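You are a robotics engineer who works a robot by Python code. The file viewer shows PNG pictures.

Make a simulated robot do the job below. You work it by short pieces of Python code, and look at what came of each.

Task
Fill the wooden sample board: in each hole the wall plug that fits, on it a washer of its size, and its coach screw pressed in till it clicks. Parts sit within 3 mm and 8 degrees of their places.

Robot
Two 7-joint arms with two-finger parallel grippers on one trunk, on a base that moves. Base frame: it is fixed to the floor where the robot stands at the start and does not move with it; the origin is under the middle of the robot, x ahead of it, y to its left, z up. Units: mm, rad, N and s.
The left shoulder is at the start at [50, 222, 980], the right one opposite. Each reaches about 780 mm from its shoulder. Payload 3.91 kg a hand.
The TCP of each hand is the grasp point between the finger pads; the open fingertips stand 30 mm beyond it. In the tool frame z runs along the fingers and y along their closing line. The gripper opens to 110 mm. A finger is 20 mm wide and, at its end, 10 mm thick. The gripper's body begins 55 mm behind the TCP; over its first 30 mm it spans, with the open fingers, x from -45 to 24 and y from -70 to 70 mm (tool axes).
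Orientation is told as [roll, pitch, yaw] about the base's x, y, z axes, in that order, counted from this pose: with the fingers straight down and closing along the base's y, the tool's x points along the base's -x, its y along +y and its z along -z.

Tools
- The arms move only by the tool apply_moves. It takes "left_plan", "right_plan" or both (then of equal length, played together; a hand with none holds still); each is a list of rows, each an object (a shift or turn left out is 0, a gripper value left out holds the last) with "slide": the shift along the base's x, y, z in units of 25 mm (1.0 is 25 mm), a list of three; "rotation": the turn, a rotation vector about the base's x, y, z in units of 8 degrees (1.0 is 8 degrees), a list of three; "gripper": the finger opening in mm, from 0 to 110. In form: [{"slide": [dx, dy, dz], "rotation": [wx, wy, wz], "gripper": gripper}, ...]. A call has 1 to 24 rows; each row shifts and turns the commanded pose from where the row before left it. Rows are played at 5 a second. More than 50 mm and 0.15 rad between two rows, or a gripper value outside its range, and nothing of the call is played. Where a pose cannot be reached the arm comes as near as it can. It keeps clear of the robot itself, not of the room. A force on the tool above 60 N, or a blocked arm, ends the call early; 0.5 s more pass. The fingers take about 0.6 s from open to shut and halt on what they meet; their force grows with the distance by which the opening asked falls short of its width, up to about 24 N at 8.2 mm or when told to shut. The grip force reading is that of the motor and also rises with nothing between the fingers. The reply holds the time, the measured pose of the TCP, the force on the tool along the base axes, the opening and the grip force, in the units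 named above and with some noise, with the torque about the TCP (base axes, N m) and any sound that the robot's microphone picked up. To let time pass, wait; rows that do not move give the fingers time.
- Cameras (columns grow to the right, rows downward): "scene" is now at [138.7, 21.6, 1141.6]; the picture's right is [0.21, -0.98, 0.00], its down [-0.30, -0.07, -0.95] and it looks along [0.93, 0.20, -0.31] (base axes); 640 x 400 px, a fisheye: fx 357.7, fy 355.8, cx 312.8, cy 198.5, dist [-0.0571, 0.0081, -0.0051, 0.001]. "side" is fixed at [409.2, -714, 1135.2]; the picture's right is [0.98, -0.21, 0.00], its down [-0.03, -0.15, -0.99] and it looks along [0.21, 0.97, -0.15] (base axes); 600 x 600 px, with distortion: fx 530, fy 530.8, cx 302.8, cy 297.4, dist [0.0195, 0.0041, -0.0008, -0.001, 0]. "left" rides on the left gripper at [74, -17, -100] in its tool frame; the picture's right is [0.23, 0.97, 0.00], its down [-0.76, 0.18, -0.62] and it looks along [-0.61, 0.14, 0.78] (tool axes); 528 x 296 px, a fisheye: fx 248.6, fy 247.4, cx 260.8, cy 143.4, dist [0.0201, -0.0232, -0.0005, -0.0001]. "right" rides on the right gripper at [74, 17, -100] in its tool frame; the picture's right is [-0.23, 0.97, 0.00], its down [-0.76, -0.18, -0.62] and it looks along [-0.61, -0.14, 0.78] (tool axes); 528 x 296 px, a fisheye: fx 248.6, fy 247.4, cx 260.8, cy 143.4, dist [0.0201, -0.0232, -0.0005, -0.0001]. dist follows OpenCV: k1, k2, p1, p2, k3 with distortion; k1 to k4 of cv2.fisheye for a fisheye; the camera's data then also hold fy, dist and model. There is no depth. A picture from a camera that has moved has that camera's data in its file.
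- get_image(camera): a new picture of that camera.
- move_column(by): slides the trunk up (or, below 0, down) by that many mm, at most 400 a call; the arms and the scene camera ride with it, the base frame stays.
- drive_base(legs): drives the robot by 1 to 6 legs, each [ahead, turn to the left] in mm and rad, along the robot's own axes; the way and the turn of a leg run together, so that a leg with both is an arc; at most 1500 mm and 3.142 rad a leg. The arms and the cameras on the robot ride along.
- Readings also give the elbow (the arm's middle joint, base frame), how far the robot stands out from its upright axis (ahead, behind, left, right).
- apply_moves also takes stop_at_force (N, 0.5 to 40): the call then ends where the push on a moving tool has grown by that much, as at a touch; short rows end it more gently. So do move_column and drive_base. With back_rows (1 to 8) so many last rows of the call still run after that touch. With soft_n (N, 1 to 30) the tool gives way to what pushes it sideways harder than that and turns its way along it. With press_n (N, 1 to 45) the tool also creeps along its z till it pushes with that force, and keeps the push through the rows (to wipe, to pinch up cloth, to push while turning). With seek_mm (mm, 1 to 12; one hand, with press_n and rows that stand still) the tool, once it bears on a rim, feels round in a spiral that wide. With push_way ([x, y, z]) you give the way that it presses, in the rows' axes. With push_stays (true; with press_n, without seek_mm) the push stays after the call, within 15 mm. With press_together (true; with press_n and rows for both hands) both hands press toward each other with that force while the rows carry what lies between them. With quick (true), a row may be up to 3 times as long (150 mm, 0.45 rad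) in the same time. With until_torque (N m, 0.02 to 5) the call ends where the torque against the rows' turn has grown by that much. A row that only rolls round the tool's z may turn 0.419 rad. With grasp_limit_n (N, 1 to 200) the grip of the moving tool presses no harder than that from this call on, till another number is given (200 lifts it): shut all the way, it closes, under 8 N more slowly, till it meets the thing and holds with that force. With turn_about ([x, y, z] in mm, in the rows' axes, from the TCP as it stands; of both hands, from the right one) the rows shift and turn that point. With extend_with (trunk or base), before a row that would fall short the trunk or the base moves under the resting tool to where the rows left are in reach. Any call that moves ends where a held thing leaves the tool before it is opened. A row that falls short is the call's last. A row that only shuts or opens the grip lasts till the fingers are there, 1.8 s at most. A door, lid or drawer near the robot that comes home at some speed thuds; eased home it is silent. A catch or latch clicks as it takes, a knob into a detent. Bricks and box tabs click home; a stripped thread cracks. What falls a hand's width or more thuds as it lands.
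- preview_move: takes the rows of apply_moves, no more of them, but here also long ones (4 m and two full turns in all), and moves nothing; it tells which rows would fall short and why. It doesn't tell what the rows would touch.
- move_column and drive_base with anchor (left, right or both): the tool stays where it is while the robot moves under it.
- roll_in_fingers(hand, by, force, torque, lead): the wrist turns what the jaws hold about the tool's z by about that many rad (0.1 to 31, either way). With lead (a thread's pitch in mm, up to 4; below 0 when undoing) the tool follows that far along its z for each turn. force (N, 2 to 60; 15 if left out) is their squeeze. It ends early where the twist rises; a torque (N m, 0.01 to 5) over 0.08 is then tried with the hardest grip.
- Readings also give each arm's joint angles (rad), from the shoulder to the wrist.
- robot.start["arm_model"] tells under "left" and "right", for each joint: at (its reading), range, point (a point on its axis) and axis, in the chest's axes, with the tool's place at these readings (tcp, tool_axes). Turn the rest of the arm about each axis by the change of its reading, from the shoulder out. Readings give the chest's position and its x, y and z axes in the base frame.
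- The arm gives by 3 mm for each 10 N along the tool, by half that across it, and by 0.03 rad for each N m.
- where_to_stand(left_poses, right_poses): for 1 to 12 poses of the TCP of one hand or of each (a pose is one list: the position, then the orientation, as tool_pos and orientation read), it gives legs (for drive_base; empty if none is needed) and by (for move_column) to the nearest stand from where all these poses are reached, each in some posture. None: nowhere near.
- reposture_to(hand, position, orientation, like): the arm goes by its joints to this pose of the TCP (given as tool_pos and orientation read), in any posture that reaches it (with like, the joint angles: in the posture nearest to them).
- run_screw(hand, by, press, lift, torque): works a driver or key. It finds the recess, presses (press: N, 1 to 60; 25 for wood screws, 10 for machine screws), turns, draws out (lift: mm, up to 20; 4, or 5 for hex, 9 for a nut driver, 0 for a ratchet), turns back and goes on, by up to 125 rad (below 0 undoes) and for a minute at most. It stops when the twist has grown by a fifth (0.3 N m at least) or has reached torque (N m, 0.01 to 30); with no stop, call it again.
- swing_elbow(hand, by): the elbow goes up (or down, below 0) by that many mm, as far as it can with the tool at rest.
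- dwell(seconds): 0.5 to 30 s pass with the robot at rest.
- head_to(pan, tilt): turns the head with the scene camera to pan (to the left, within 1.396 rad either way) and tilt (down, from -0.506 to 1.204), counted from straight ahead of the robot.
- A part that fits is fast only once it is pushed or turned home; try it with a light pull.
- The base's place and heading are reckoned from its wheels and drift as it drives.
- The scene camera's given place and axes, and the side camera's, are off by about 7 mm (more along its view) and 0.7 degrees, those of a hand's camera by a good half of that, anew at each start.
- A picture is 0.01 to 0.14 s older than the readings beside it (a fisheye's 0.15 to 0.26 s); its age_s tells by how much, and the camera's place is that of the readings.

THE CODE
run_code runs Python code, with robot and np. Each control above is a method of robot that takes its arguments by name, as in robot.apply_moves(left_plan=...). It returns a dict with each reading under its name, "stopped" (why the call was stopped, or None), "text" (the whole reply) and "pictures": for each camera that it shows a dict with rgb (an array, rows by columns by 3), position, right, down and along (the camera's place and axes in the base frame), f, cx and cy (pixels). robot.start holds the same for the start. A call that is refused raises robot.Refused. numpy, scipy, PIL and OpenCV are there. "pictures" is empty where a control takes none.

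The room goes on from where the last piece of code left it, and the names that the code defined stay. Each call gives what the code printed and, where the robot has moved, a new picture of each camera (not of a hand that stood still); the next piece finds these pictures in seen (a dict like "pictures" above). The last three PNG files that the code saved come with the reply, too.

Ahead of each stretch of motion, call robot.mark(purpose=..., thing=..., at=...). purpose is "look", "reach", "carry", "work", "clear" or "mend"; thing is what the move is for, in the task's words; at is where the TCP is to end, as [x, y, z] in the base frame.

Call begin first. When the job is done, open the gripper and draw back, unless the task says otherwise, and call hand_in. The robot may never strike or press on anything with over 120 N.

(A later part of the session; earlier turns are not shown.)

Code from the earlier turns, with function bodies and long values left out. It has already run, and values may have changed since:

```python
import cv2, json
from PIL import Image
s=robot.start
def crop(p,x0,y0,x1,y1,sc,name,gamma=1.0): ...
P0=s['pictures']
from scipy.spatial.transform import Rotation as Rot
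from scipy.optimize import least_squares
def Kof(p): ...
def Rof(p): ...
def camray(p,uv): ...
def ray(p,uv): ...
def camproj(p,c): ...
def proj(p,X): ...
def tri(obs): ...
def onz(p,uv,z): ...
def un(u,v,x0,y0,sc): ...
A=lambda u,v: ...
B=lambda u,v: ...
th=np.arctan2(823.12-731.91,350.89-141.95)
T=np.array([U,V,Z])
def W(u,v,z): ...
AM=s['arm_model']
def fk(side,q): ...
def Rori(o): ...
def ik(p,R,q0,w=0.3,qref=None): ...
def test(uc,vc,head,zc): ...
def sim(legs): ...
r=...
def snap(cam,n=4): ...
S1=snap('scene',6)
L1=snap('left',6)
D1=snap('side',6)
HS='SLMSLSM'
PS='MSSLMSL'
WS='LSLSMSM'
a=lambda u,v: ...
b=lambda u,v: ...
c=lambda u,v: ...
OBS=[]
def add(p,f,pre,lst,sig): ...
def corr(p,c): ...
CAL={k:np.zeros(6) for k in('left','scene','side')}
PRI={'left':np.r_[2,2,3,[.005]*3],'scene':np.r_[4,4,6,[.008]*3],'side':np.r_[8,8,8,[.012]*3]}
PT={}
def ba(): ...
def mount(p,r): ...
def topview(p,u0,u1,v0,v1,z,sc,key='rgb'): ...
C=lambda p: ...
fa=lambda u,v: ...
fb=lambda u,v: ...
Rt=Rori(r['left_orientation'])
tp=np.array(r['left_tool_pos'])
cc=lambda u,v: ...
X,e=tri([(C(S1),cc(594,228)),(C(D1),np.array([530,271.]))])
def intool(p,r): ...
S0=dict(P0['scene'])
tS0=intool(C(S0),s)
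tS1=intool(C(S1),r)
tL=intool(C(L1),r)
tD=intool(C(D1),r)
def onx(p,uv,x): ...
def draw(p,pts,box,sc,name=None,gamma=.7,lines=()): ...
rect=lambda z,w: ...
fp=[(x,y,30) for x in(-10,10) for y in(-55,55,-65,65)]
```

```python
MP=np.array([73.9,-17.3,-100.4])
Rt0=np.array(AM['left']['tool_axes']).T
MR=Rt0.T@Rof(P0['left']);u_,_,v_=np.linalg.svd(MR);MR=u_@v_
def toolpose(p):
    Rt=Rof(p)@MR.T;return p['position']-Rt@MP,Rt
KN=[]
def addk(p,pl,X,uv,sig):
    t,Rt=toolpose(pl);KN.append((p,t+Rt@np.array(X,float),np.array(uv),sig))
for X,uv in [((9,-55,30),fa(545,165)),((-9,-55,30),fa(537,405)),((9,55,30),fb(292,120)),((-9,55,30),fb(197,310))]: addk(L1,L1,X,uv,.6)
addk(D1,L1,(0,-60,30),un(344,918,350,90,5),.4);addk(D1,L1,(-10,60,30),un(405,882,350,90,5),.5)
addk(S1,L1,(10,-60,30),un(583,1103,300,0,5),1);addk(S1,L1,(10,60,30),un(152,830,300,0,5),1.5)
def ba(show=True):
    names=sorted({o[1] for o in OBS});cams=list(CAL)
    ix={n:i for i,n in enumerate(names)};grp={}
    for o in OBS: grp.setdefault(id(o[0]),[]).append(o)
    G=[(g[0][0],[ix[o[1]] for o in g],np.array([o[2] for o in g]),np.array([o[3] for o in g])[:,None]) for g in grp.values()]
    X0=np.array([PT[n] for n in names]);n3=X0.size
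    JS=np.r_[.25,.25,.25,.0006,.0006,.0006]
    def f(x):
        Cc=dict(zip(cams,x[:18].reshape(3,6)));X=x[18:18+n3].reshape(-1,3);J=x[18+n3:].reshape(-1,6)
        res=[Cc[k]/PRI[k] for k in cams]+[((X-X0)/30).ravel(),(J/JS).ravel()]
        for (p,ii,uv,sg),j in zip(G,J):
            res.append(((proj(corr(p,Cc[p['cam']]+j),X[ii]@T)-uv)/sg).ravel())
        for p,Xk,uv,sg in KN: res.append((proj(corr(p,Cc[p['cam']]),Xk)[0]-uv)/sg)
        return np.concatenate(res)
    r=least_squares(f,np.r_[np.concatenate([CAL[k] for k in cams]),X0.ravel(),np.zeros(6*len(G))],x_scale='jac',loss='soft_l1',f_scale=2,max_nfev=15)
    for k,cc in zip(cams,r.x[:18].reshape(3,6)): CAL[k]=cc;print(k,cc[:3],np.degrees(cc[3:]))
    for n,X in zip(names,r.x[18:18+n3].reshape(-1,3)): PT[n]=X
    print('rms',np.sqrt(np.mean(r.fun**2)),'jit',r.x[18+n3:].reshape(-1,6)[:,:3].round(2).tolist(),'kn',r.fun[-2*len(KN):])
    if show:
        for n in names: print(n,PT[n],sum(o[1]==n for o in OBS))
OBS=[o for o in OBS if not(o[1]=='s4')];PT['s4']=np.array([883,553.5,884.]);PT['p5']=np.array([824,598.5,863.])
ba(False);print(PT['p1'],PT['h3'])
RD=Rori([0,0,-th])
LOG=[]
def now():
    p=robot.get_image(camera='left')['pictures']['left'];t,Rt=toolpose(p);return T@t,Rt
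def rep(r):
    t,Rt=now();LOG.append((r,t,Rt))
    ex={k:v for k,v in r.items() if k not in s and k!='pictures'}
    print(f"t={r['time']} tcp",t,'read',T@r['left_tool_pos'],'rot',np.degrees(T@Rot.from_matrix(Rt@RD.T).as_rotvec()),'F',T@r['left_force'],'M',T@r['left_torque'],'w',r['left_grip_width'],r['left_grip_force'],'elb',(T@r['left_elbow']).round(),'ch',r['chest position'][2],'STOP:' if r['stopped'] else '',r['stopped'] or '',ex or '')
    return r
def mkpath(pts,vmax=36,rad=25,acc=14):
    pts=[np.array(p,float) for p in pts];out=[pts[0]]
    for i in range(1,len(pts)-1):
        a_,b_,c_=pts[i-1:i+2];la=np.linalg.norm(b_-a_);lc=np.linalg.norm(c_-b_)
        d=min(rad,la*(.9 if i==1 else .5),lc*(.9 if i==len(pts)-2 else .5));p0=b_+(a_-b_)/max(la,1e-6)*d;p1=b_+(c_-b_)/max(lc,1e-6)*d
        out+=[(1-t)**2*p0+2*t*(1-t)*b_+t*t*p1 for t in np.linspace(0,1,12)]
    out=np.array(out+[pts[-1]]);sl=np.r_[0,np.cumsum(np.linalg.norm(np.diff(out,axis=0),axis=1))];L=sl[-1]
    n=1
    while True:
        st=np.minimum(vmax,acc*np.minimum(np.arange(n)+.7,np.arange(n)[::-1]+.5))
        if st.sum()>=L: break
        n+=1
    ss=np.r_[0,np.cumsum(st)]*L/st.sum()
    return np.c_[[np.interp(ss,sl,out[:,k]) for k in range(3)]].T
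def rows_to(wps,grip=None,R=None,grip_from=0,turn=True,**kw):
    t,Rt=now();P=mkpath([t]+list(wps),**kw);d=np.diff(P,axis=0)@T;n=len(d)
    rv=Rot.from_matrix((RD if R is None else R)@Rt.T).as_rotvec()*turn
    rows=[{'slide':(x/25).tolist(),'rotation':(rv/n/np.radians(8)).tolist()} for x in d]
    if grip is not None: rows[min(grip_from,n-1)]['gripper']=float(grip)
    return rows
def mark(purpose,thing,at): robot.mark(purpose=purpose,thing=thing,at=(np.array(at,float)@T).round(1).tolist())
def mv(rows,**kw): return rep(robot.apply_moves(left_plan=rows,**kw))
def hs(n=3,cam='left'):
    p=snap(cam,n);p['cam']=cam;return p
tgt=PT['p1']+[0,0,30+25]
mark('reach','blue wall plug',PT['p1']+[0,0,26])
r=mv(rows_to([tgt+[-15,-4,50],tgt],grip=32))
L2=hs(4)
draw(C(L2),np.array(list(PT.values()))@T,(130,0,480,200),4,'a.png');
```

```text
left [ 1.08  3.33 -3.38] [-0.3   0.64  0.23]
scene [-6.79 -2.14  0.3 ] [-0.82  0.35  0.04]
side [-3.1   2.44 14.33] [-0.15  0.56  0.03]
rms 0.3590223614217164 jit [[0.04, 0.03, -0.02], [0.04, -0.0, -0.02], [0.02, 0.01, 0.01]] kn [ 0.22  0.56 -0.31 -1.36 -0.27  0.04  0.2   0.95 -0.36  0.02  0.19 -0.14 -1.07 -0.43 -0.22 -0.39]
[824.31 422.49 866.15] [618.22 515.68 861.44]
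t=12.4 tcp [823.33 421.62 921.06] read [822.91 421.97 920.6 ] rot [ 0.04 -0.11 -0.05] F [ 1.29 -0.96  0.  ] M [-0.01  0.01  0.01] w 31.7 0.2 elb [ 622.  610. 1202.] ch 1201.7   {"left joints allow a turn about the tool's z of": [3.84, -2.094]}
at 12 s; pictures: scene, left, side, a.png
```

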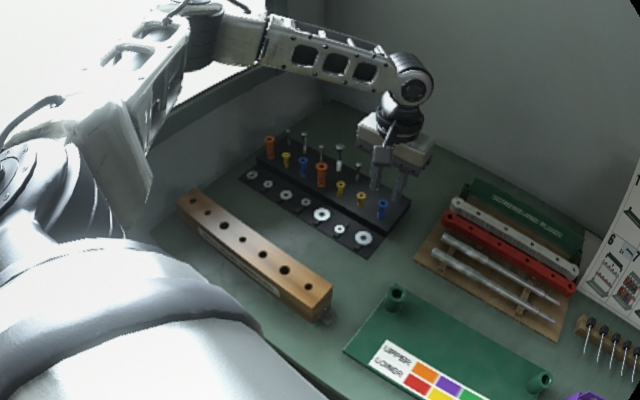

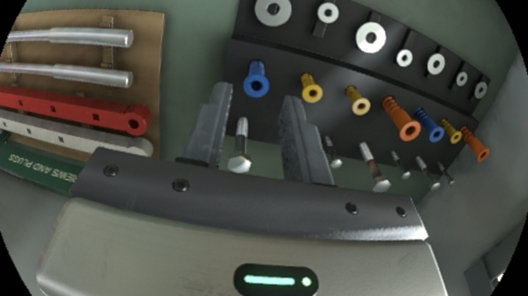

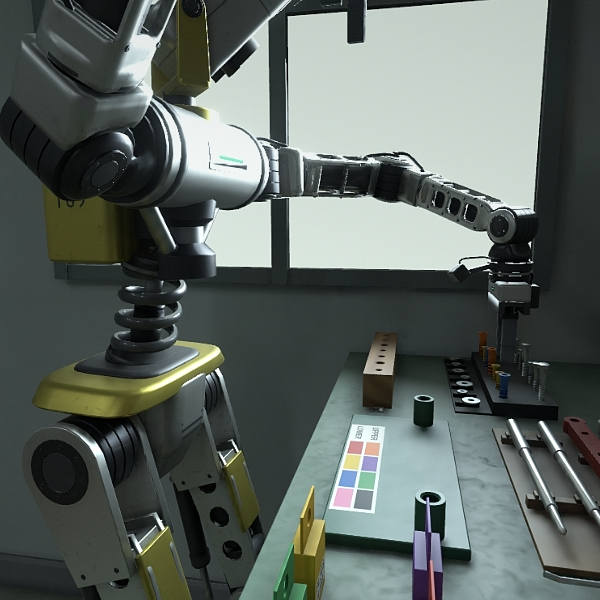

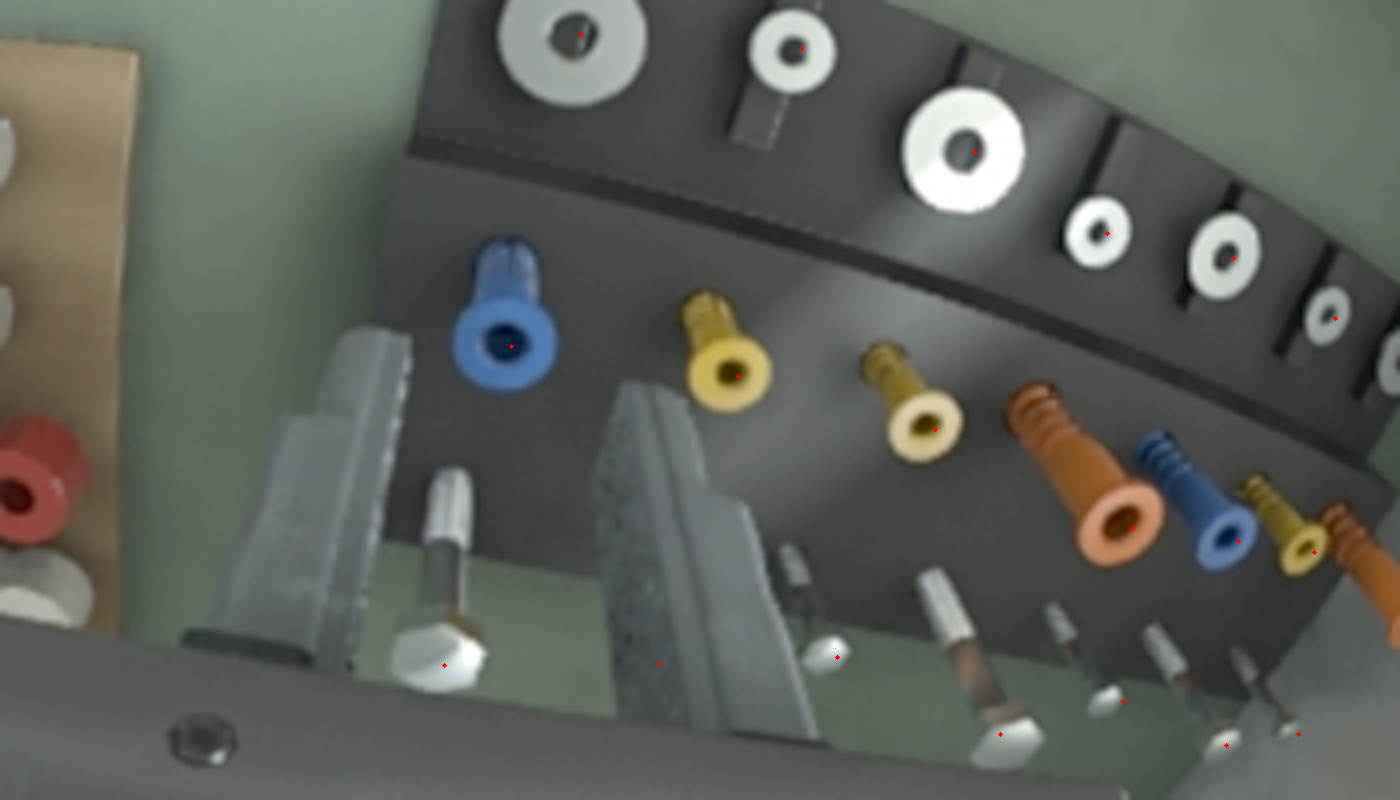

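```python
from scipy.ndimage import map_coordinates,gaussian_filter1d
def samp(p,X):
    m=proj(p,X.reshape(-1,3)@T)
    return np.stack([map_coordinates(p['fl'][...,k],[m[:,1],m[:,0]],order=3,mode='nearest') for k in range(3)],-1).reshape(*X.shape[:-1],3),m.reshape(*X.shape[:-1],2)
def fitc(p,X,r,sign=0,win=2.2,ang=(0,360),fixr=False,it=3):
    X=np.array(X,float);an=np.radians(np.linspace(*ang,60,endpoint=False));D=np.c_[np.cos(an),np.sin(an),0*an]
    for k in range(it):
        rs=np.arange(max(.3,r-win),r+win,.05)
        im,m=samp(p,X+D[:,None]*rs[None,:,None])
        ok=((m[...,0]>1)&(m[...,1]>1)&(m[...,0]<p['fl'].shape[1]-2)&(m[...,1]<p['fl'].shape[0]-2)).all(1)
        g=gaussian_filter1d(im,4,axis=1,order=1,mode='nearest');sc=np.linalg.norm(g,axis=2) if sign==0 else sign*g.sum(2)
        E=(X+D*rs[sc.argmax(1)][:,None])[ok,:2]
        if len(E)<15: return None
        o=least_squares(lambda x:np.linalg.norm(E-x[:2],axis=1)-(r if fixr else x[2]),[X[0],X[1],r],loss='cauchy',f_scale=.2)
        X[:2]=o.x[:2];r=r if fixr else o.x[2];win=max(1.2,win*.7)
    return X,r,np.median(abs(o.fun))
def circ(X,r):
    an=np.linspace(0,2*np.pi,49);return (np.array(X)+r*np.c_[np.cos(an),np.sin(an),0*an])@T
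f2=lambda u,v:un(u,v,130,0,4)
man={'p1':(506,344),'p2':(731,373),'p3':(926,425),'p4':(1120,522),'p5':(1227,537),'p6':(1304,549),'w1':(573,36),'w2':(792,51),'w3':(964,150),'w4':(1098,232),'w5':(1225,256),'w6':(1328,316)}
RW={'S':10,'M':13,'L':16};RC={'S':8,'M':9,'L':10.5};RB={'S':2.8,'M':3.6,'L':4.5}
ln=[];pc=C(L2)
for n in list(man)+['p7','w7']:
    X=T@onz(pc,f2(*man[n]),PT[n][2])[0] if n in man else PT[n]+[0,-6,0];i=int(n[1])-1
    if n[0]=='p':
        o=fitc(pc,X,RC[PS[i]],-1);o2=fitc(pc,o[0],RB[PS[i]],1,1.5)
    else:
        o=fitc(pc,X,RW[WS[i]],-1,3);o2=fitc(pc,o[0],RB[WS[i]]+.5,1,1.5)
    print(n,o[0],round(o[1],2),round(o[2],2),o2[0],round(o2[1],2),round(o2[2],2));ln+=[circ(*o[:2]),circ(*o2[:2])]
    OBS.append((L2,n,proj(pc,(o[0]+o2[0])/2@T)[0],.2))
add(L2,f2,'s',[(438,660),None,(827,655),(1008,745),(1106,701),(1224,745),None],.7)
draw(pc,[],(230,0,510,200),5,'a.png',lines=ln)
t,Rt=toolpose(L2)
draw(pc,[t+Rt@[x,y,30] for x in(-9,9) for y in (-15.9,15.9)],(200,65,320,145),11,'b.png')
D2=hs(4,'side');S2=hs(4,'scene')
draw(C(D2),[t+Rt@[x,y,30] for x in(-10,10) for y in (-26,26)],(460,300,560,410),9,'c.png');
```

```text
p1 [824.46 421.33 866.15] 9.03 0.13 [823.91 421.55 866.15] 3.9 0.14
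p2 [824.89 466.06 856.35] 7.95 0.1 [824.36 466.24 856.35] 3.11 0.14
p3 [825.33 510.91 856.32] 8.05 0.06 [824.76 510.44 856.32] 2.98 0.14
p4 [825.73 555.64 876.  ] 10.47 0.09 [825.09 554.9  876.  ] 4.87 0.1
p5 [825.38 599.04 867.51] 9.1 0.1 [824.99 598.39 867.51] 3.76 0.14
p6 [825.97 644.03 857.56] 8.15 0.1 [825.29 643.6  857.56] 2.96 0.16
w1 [774.52 423.72 817.91] 14.72 0.07 [774.45 423.95 817.91] 4.97 0.17
w2 [764.8  468.1  818.27] 8.9 0.06 [764.77 468.07 818.27] 3.27 0.05
w3 [772.97 513.75 817.62] 14.82 0.09 [772.94 513.59 817.62] 5.27 0.05
w4 [778.69 556.61 817.49] 9.03 0.12 [778.66 556.43 817.49] 3.05 0.09
w5 [769.74 598.31 817.39] 11.99 0.12 [769.7  598.38 817.39] 4.31 0.15
w6 [770.04 646.59 817.71] 9.04 0.16 [769.77 646.2  817.71] 2.92 0.15
p7 [826.99 690.87 875.77] 10.27 0.23 [826.16 689.71 875.77] 4.26 0.37
w7 [769.31 691.68 818.08] 12.03 0.22 [769.07 691.48 818.08] 4.03 0.14
at 12 s; pictures: a.png, b.png, c.png
```

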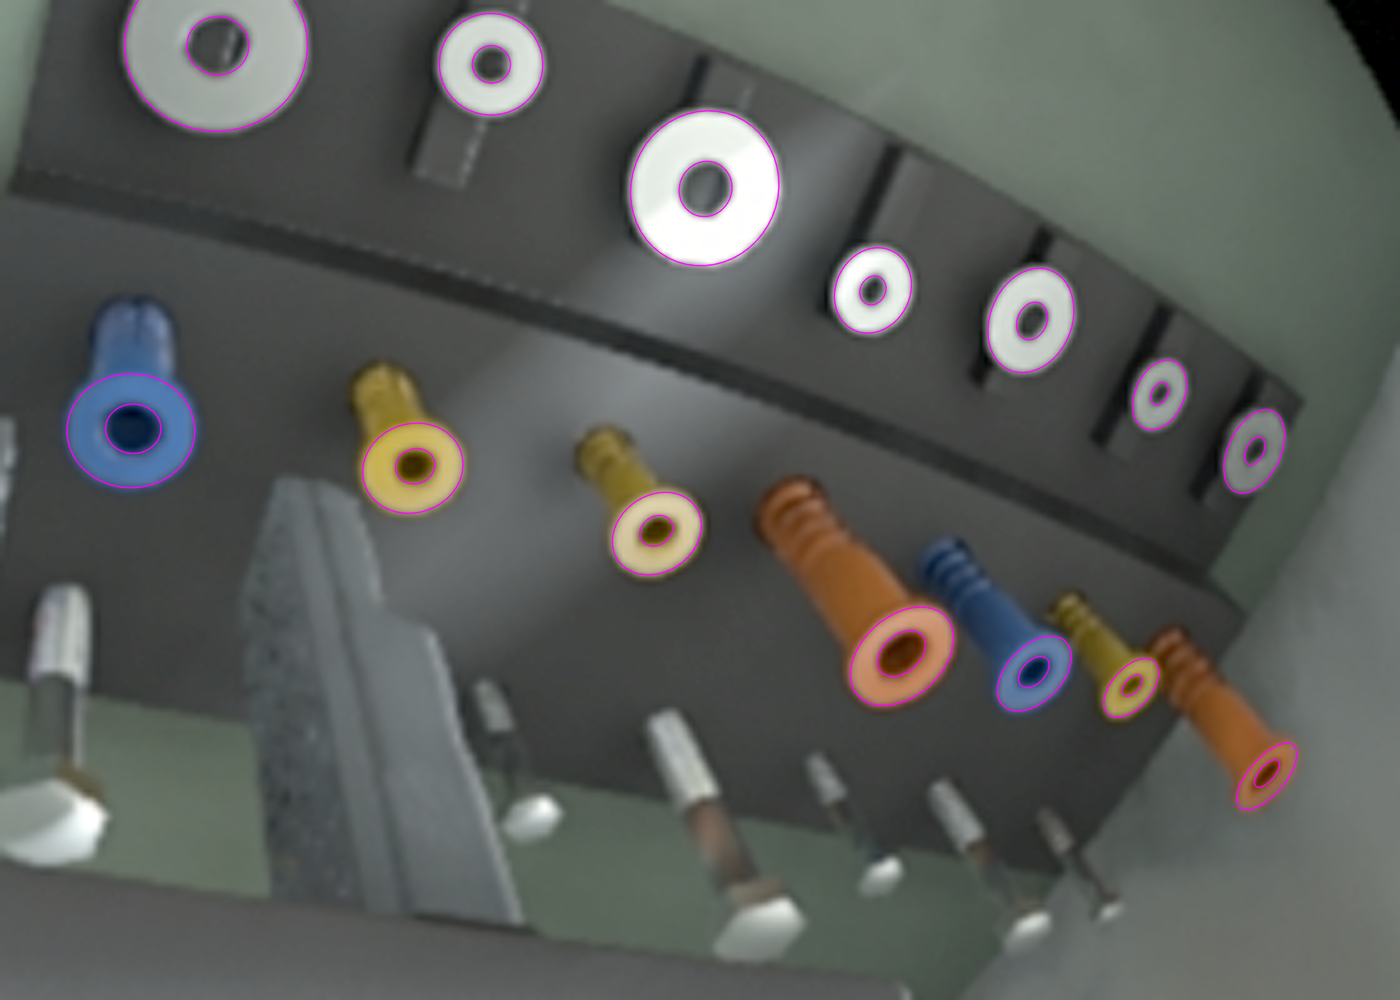

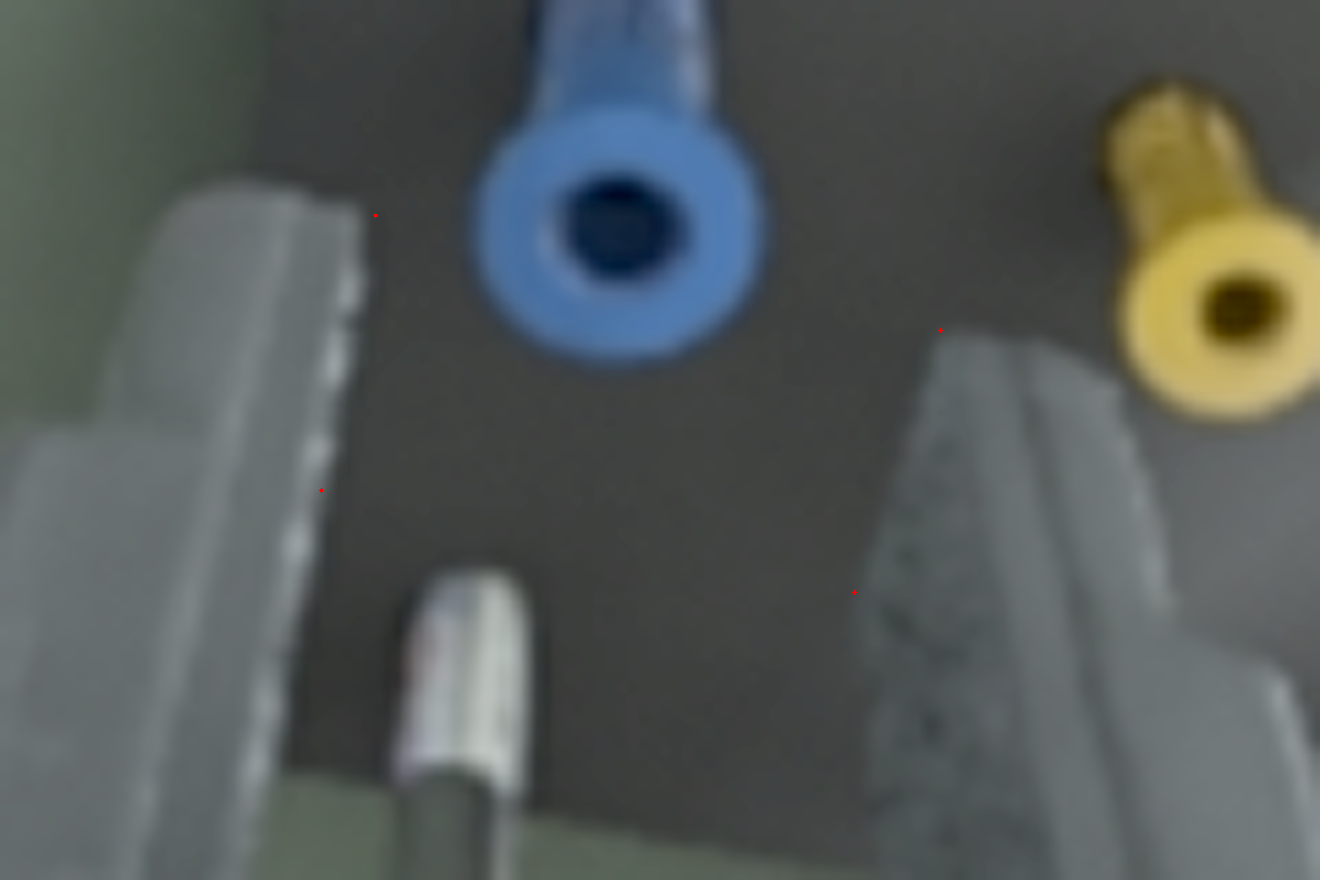

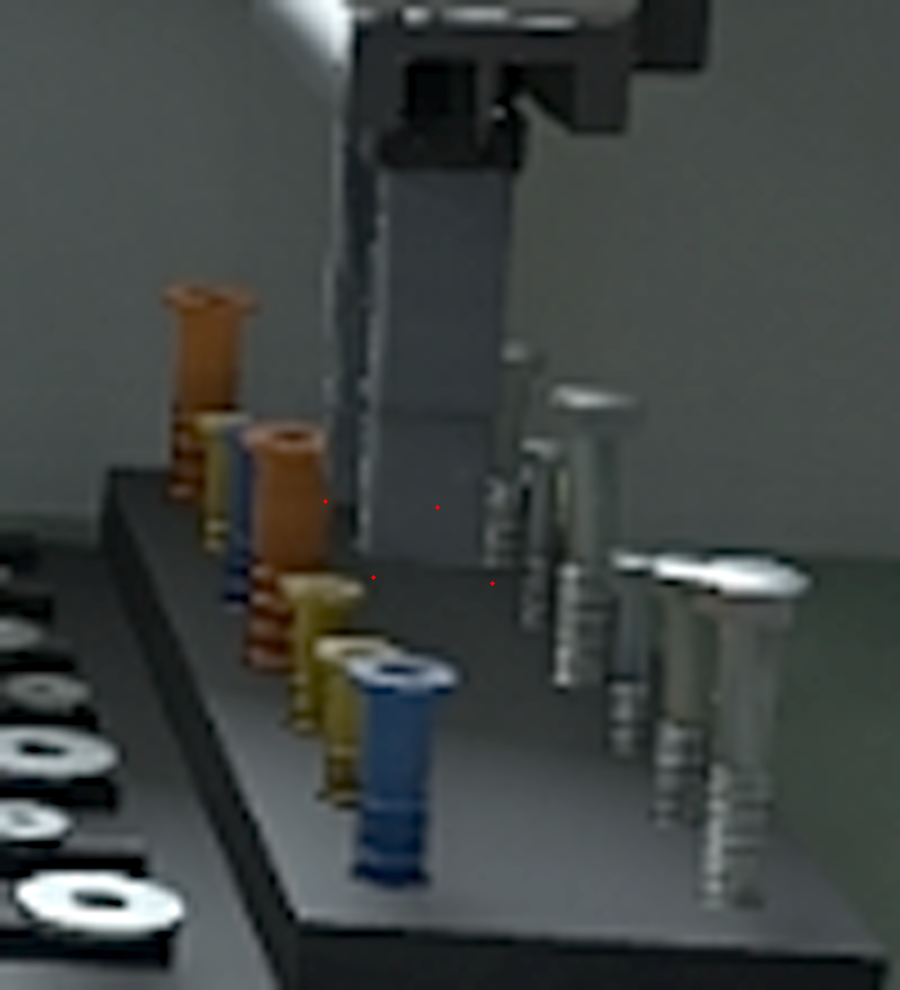

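```python
f3=lambda u,v:un(u,v,200,65,11)
addk(L2,L2,(9,-15.9,30),f3(364,207),.5);addk(L2,L2,(9,15.9,30),f3(943,331),.5);addk(L2,L2,(-9,15.9,30),f3(860,600),1)
addk(D2,L2,(0,-21,30),un(428,561,460,300,9),.5)
# sub-pixel refits in the first views
new=[]
RH={'S':5.3,'M':6.3,'L':7.8}
for o in OBS:
    p,n,uv,sg=o;i=int(n[1])-1
    if (p is L1 or p is S1) and n[0] in 'hw':
        pc=C(p);X=T@onz(pc,uv,PT[n][2])[0]
        q=fitc(pc,X,RH[HS[i]],1) if n[0]=='h' else fitc(pc,X,RW[WS[i]]-1,-1)
        if n[0]=='h':print(n,q)
        uv=proj(pc,q[0]@T)[0];sg=.2
    new.append((p,n,uv,sg))
OBS=new;RW={'S':9,'M':12,'L':15}
ba()
```

```text
h1 (array([617.05, 424.71, 861.35]), np.float64(5.0038819613119525), np.float64(0.19131399621573175))
h2 (array([617.69, 470.47, 861.54]), np.float64(7.947617243837759), np.float64(0.3406970192795633))
h3 (array([618.3 , 515.58, 861.44]), np.float64(6.849496868877007), np.float64(0.2653833611883445))
h4 (array([618.37, 561.17, 861.47]), np.float64(5.272270681367051), np.float64(0.262587459094036))
h5 (array([619.21, 606.7 , 861.34]), np.float64(8.059764422672792), np.float64(0.2086466872421231))
h6 (array([619.71, 651.45, 861.22]), np.float64(5.423653315718064), np.float64(0.1655708556175446))
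h7 (array([619.55, 697.53, 861.59]), np.float64(6.606152868944685), np.float64(0.2567499471568562))
h3 (array([618.26, 515.65, 861.44]), np.float64(6.441824077477849), np.float64(0.16205550588527728))
h4 (array([618.79, 561.04, 861.47]), np.float64(5.408032535970014), np.float64(0.10096701648343576))
h5 (array([619.03, 606.77, 861.34]), np.float64(8.03416990138024), np.float64(0.09353976644216022))
h6 (array([619.39, 651.7 , 861.22]), np.float64(4.922383680245971), np.float64(0.10263515464028172))
h7 (array([619.7 , 697.01, 861.59]), np.float64(6.1370772805577), np.float64(0.09928127958478994))
left [ 1.29  3.67 -3.89] [-0.22  0.59  0.25]
scene [-7.11 -2.27 -0.45] [-0.88  0.41  0.08]
side [-3.67  2.75 10.31] [-0.13  0.54  0.16]
rms 0.4969158739152986 jit [[0.03, 0.04, -0.02], [-0.24, -0.16, 0.21], [0.08, 0.03, -0.02], [0.41, 0.19, -0.63]] kn [ 0.56  0.67  0.04 -1.38 -0.86 -0.16 -0.26  0.7  -0.49 -0.52 -0.   -0.55 -1.31 -0.81 -0.3  -0.55  1.82  1.37 -1.05 -0.33 -0.71 -0.84 -0.62  0.88]
h1 [616.81 424.21 860.55] 2
h2 [617.37 469.98 860.81] 2
h3 [617.98 515.36 860.74] 3
h4 [618.45 561.1  860.5 ] 3
h5 [618.87 606.43 860.83] 3
h6 [619.28 650.99 861.02] 3
h7 [619.54 697.26 860.79] 3
p1 [824.74 422.14 864.77] 4
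p2 [825.11 467.47 855.01] 4
p3 [825.55 512.74 855.  ] 4
p4 [826.1  558.15 874.76] 3
p5 [826.41 603.61 865.06] 2
p6 [826.63 648.97 855.41] 3
p7 [827.25 694.53 874.84] 4
s1 [884.25 422.01 885.88] 4
s2 [880.94 466.06 878.89] 2
s3 [882.09 510.95 866.61] 3
s4 [883.64 556.16 887.24] 1
s5 [883.45 601.27 865.51] 2
s6 [885.68 648.65 874.21] 3
s7 [882.61 690.28 867.16] 2
w1 [774.06 424.54 816.26] 4
w2 [764.21 469.58 816.24] 4
w3 [772.59 515.49 816.39] 4
w4 [778.41 559.13 816.03] 4
w5 [769.39 600.96 816.39] 4
w6 [769.66 650.43 815.94] 4
w7 [768.93 695.1  817.23] 3
at 12 s; pictures: none, as the robot has not moved
```

```python
tgt=np.array([824.6,422.2,891.0])
r=mv(rows_to([tgt],acc=9))
L3=hs(3);pc=C(L3);t,Rt=toolpose(L3);ln=[]
for n in ['p1','p2','p3','p4','w1','w2','w3']:
    i=int(n[1])-1
    o=fitc(pc,PT[n],RC[PS[i]] if n[0]=='p' else RW[WS[i]],0);o2=fitc(pc,o[0],RB[(PS if n[0]=='p' else WS)[i]]+.3,1,1.5)
    print(n,o[0],round(o[1],2),round(o[2],2),o2[0],round(o2[1],2),round(o2[2],2));ln+=[circ(*o[:2]),circ(*o2[:2])]
draw(pc,[t+Rt@[0,0,26]],(200,0,480,200),4,'a.png',lines=ln)
D3=hs(4,'side')
draw(C(D3),[t+Rt@[x,y,30] for x in(-10,10) for y in (-21,)],(475,345,545,410),12,'c.png');
```

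```text
t=13.6 tcp [823.86 423.56 890.49] read [824.12 422.94 891.3 ] rot [ 0.18 -0.11 -0.16] F [ 0.02  0.45 -0.9 ] M [ 0.04 -0.01  0.05] w 31.7 0.0 elb [ 627.  604. 1185.] ch 1201.7   {"left joints allow a turn about the tool's z of": [3.665, -2.094]}
p1 [824.02 423.32 864.77] 9.11 0.1 [823.54 423.3  864.77] 3.93 0.1
p2 [824.64 468.52 855.01] 7.99 0.1 [823.97 468.32 855.01] 3.01 0.16
p3 [825.26 513.68 855.  ] 8.12 0.1 [824.81 513.33 855.  ] 3.02 0.13
p4 [825.62 559.08 874.76] 10.58 0.15 [825.24 557.93 874.76] 4.62 0.16
w1 [773.8  425.96 816.26] 14.84 0.05 [773.62 425.91 816.26] 4.93 0.15
w2 [764.06 470.82 816.24] 8.93 0.05 [764.05 470.79 816.24] 3.41 0.05
w3 [772.39 516.61 816.39] 14.94 0.12 [772.31 516.57 816.39] 5.34 0.1
at 14 s; pictures: scene, left, side, a.png, c.png
```

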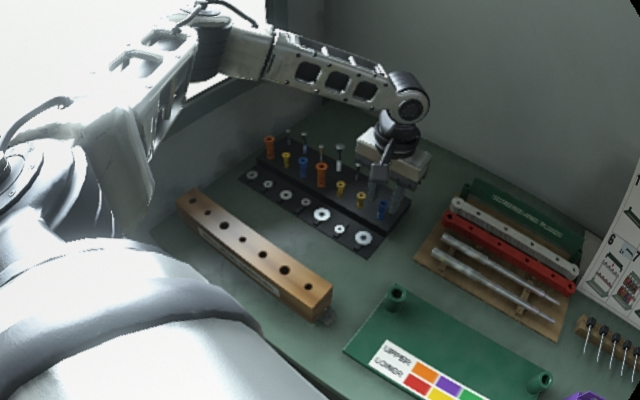

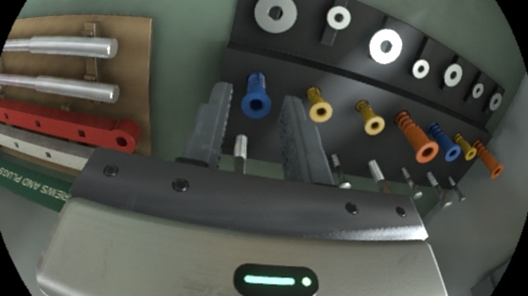

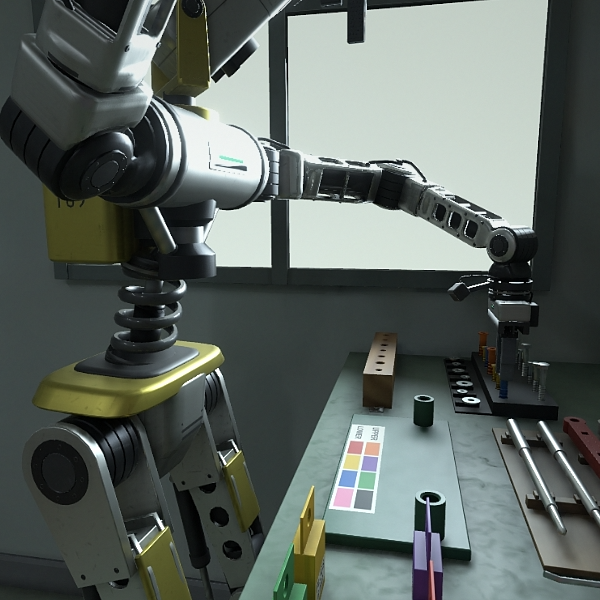

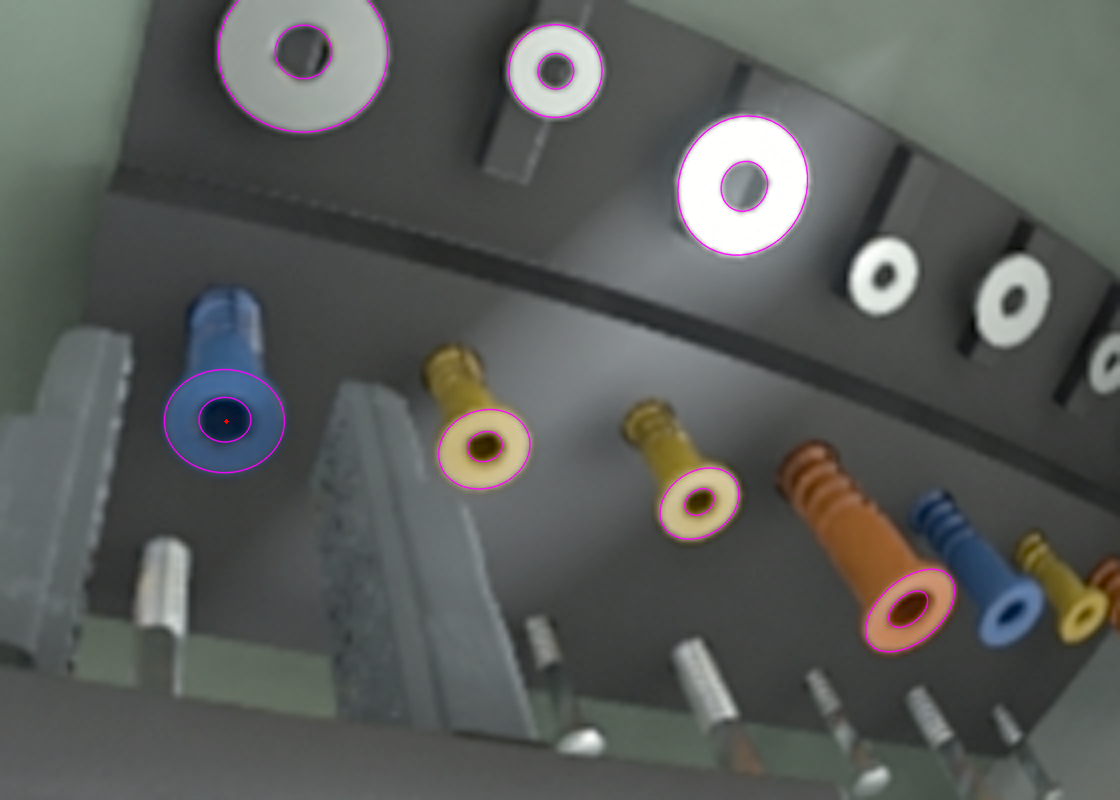

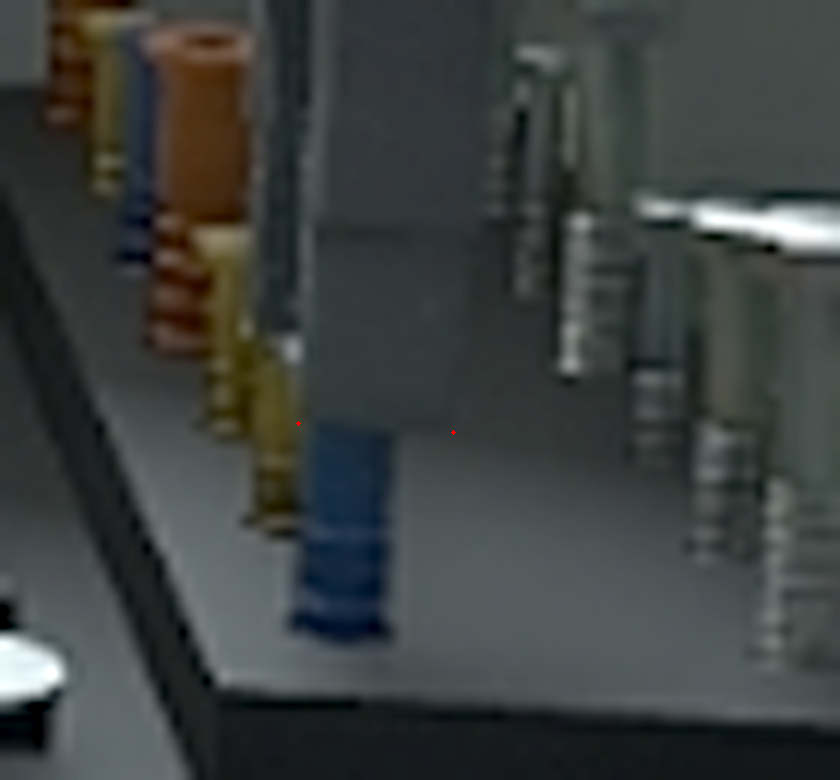

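```python
def measure(p,names,addobs=False,show=False):
    pc=C(p) if 'loc' not in p else p['loc'];out={}
    for n in names:
        i=int(n[1])-1;X=PT[n];uv=proj(pc,X@T)[0]
        if not(5<uv[0]<520 and 1<uv[1]<290): continue
        try:
            if n[0]=='h': o=fitc(pc,X,RH[HS[i]],1,3);Xc=o[0];r0=RH[HS[i]]
            elif n[0]=='w': o=fitc(pc,X,RW[WS[i]],-1,3);Xc=o[0];r0=RW[WS[i]]
            else:
                o=fitc(pc,X,RC[PS[i]],0);o2=fitc(pc,o[0],RB[PS[i]]+.3,1,1.5);Xc=(o[0]+o2[0])/2;r0=RC[PS[i]]
        except TypeError: continue
        good=abs(o[1]-r0)<.5 and o[2]<.22
        if show: print(n,Xc,Xc-X,round(o[1],2),round(o[2],2),good)
        if good:
            out[n]=proj(pc,Xc@T)[0]
            if addobs: OBS.append((p,n,out[n],.2))
    return out
measure(L3,[f'{k}{i}' for k in 'pw' for i in range(1,8)],True,True)
r=mv([{'gripper':0}])
L4=hs(3);pc=C(L4);t,Rt=toolpose(L4)
measure(L4,['p1','p2','w1','w2','w3'],False,True)
draw(pc,[t+Rt@[0,0,26]]+[t+Rt@[9,y,30] for y in(-9,9)],(200,55,320,145),10,'a.png');
```

```text
p1 [823.78 423.31 864.77] [-0.96  1.17  0.  ] 9.11 0.1 True
p2 [824.31 468.42 855.01] [-0.8   0.95  0.  ] 7.99 0.1 True
p3 [825.04 513.51 855.  ] [-0.51  0.77  0.  ] 8.12 0.1 True
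p4 [825.43 558.51 874.76] [-0.66  0.35  0.  ] 10.58 0.15 True
p5 [825.67 604.09 865.06] [-0.73  0.48  0.  ] 9.32 0.19 True
p6 [826.37 649.54 855.41] [-0.26  0.56  0.  ] 8.29 0.18 True
p7 [826.86 695.15 874.84] [-0.39  0.62  0.  ] 10.72 0.35 False
w1 [773.79 425.96 816.26] [-0.27  1.41  0.  ] 14.84 0.06 True
w2 [764.05 470.82 816.24] [-0.16  1.24  0.  ] 8.92 0.07 True
w3 [772.38 516.62 816.39] [-0.21  1.13  0.  ] 14.93 0.12 True
w4 [778.21 560.07 816.03] [-0.21  0.94  0.  ] 9.06 0.12 True
w5 [769.23 601.8  816.39] [-0.16  0.84  0.  ] 12.08 0.12 True
w6 [769.8  651.56 815.94] [0.15 1.14 0.  ] 9.11 0.15 True
w7 [769.02 695.85 817.23] [0.08 0.76 0.  ] 12.02 0.15 True
t=14.1 tcp [823.89 423.31 890.72] read [824.11 422.71 891.5 ] rot [ 0.17 -0.13 -0.18] F [ 0.25  0.43 -0.1 ] M [-0.02 -0.04 -0.02] w 17.4 23.6 elb [ 627.  604. 1185.] ch 1201.7   {'left_mean force': [-0.01, 0.14, -0.1], 'right_mean force': [-0.23, -0.15, 0.49], "left joints allow a turn about the tool's z of": [3.665, -2.094]}
p1 [823.87 422.88 864.77] [-0.86  0.75  0.  ] 9.0 0.3 False
p2 [824.5  468.47 855.01] [-0.6  1.   0. ] 7.99 0.06 True
w1 [773.93 426.19 816.26] [-0.13  1.65  0.  ] 14.81 0.03 True
w2 [764.27 471.04 816.24] [0.06 1.46 0.  ] 8.92 0.07 True
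w3 [772.64 516.82 816.39] [0.05 1.33 0.  ] 15.02 0.08 True
at 14 s; pictures: scene, left, side, a.png
```

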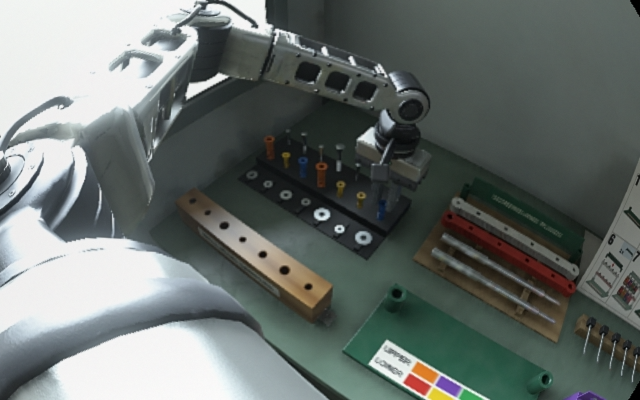

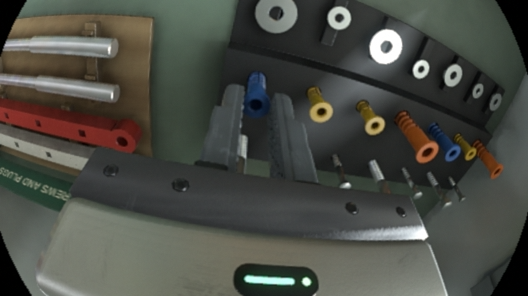

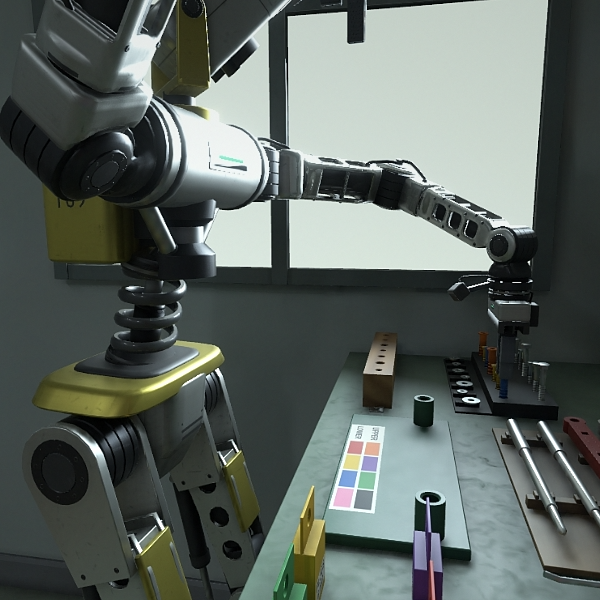

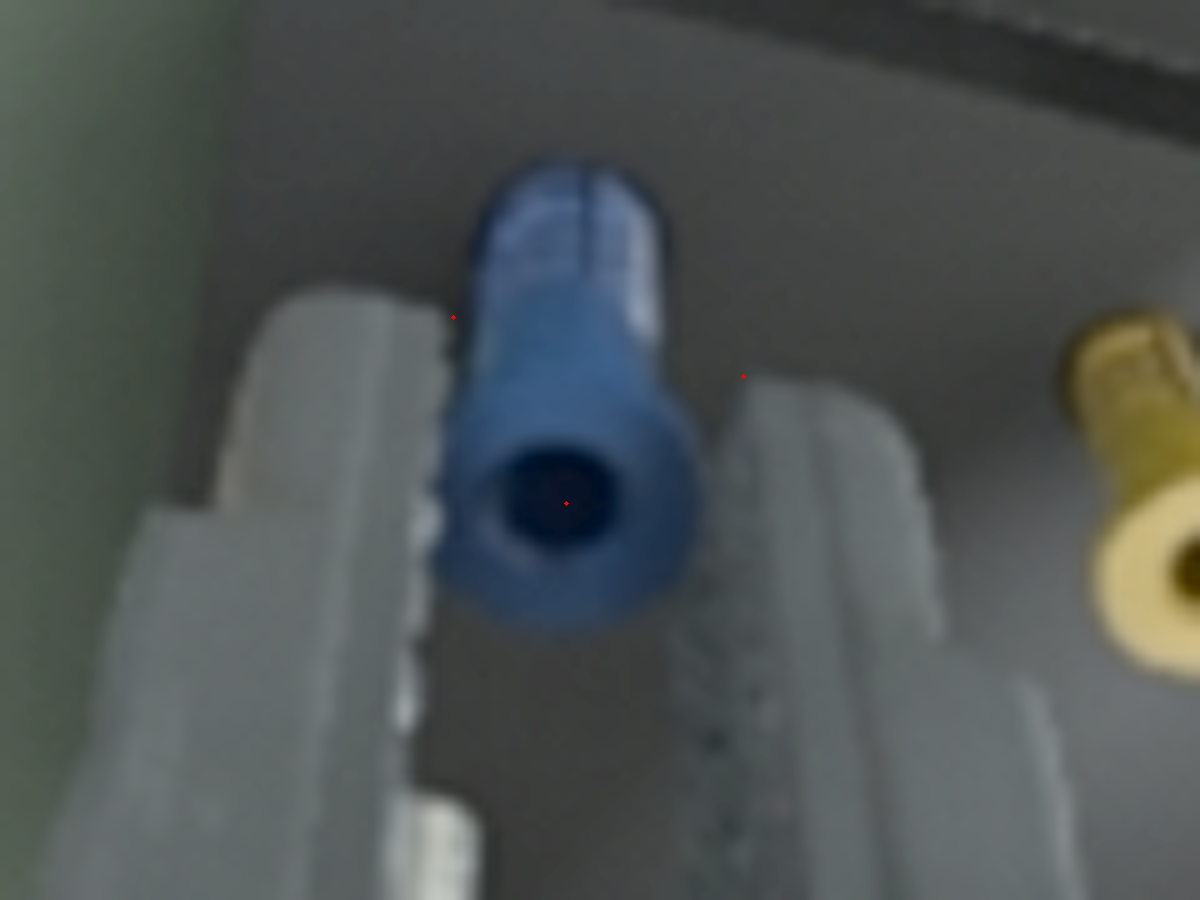

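```python
t0,_=now();h=PT['h3']
mark('carry','blue wall plug',h+[0,0,31])
r=mv(rows_to([t0+[0,0,62],[h[0]+50,h[1]-20,966],[h[0],h[1],960]],rad=35,acc=11))
L5=hs(4);pc=C(L5);t,Rt=toolpose(L5)
measure(L5,[f'h{i}' for i in range(1,8)],False,True)
tt=T@t
draw(pc,np.array(list(PT.values()))@T,(100,0,500,170),3,'a.png')
draw(pc,[t+Rt@[0,0,26]],(210,40,320,140),9,'b.png')
D5=hs(4,'side')
draw(C(D5),[t+Rt@[0,0,z] for z in (66,76,86)],(345,290,420,400),9,'c.png');
```

```text
t=16.6 tcp [618.93 514.57 960.65] read [619.35 514.35 960.8 ] rot [-0.22  0.06  0.08] F [ 0.85 -0.94 -0.1 ] M [-0.02  0.   -0.02] w 17.4 23.9 elb [ 420.  719. 1193.] ch 1201.2   {"left joints allow a turn about the tool's z of": [3.84, -2.094]}
h1 [613.15 428.05 860.55] [-3.65  3.84  0.  ] 5.21 0.07 True
h2 [613.18 473.15 860.81] [-4.19  3.17  0.  ] 7.56 0.09 True
h3 [613.31 518.36 860.74] [-4.67  3.    0.  ] 6.38 0.15 True
h4 [614.24 563.7  860.5 ] [-4.21  2.6   0.  ] 5.52 0.23 False
h5 [614.6  608.87 860.83] [-4.27  2.45  0.  ] 8.4 0.1 False
h6 [614.22 653.26 861.02] [-5.06  2.27  0.  ] 5.01 0.22 True
h7 [614.9  698.66 860.79] [-4.63  1.4   0.  ] 6.14 0.1 True
at 17 s; pictures: scene, left, side, a.png, b.png, c.png
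```

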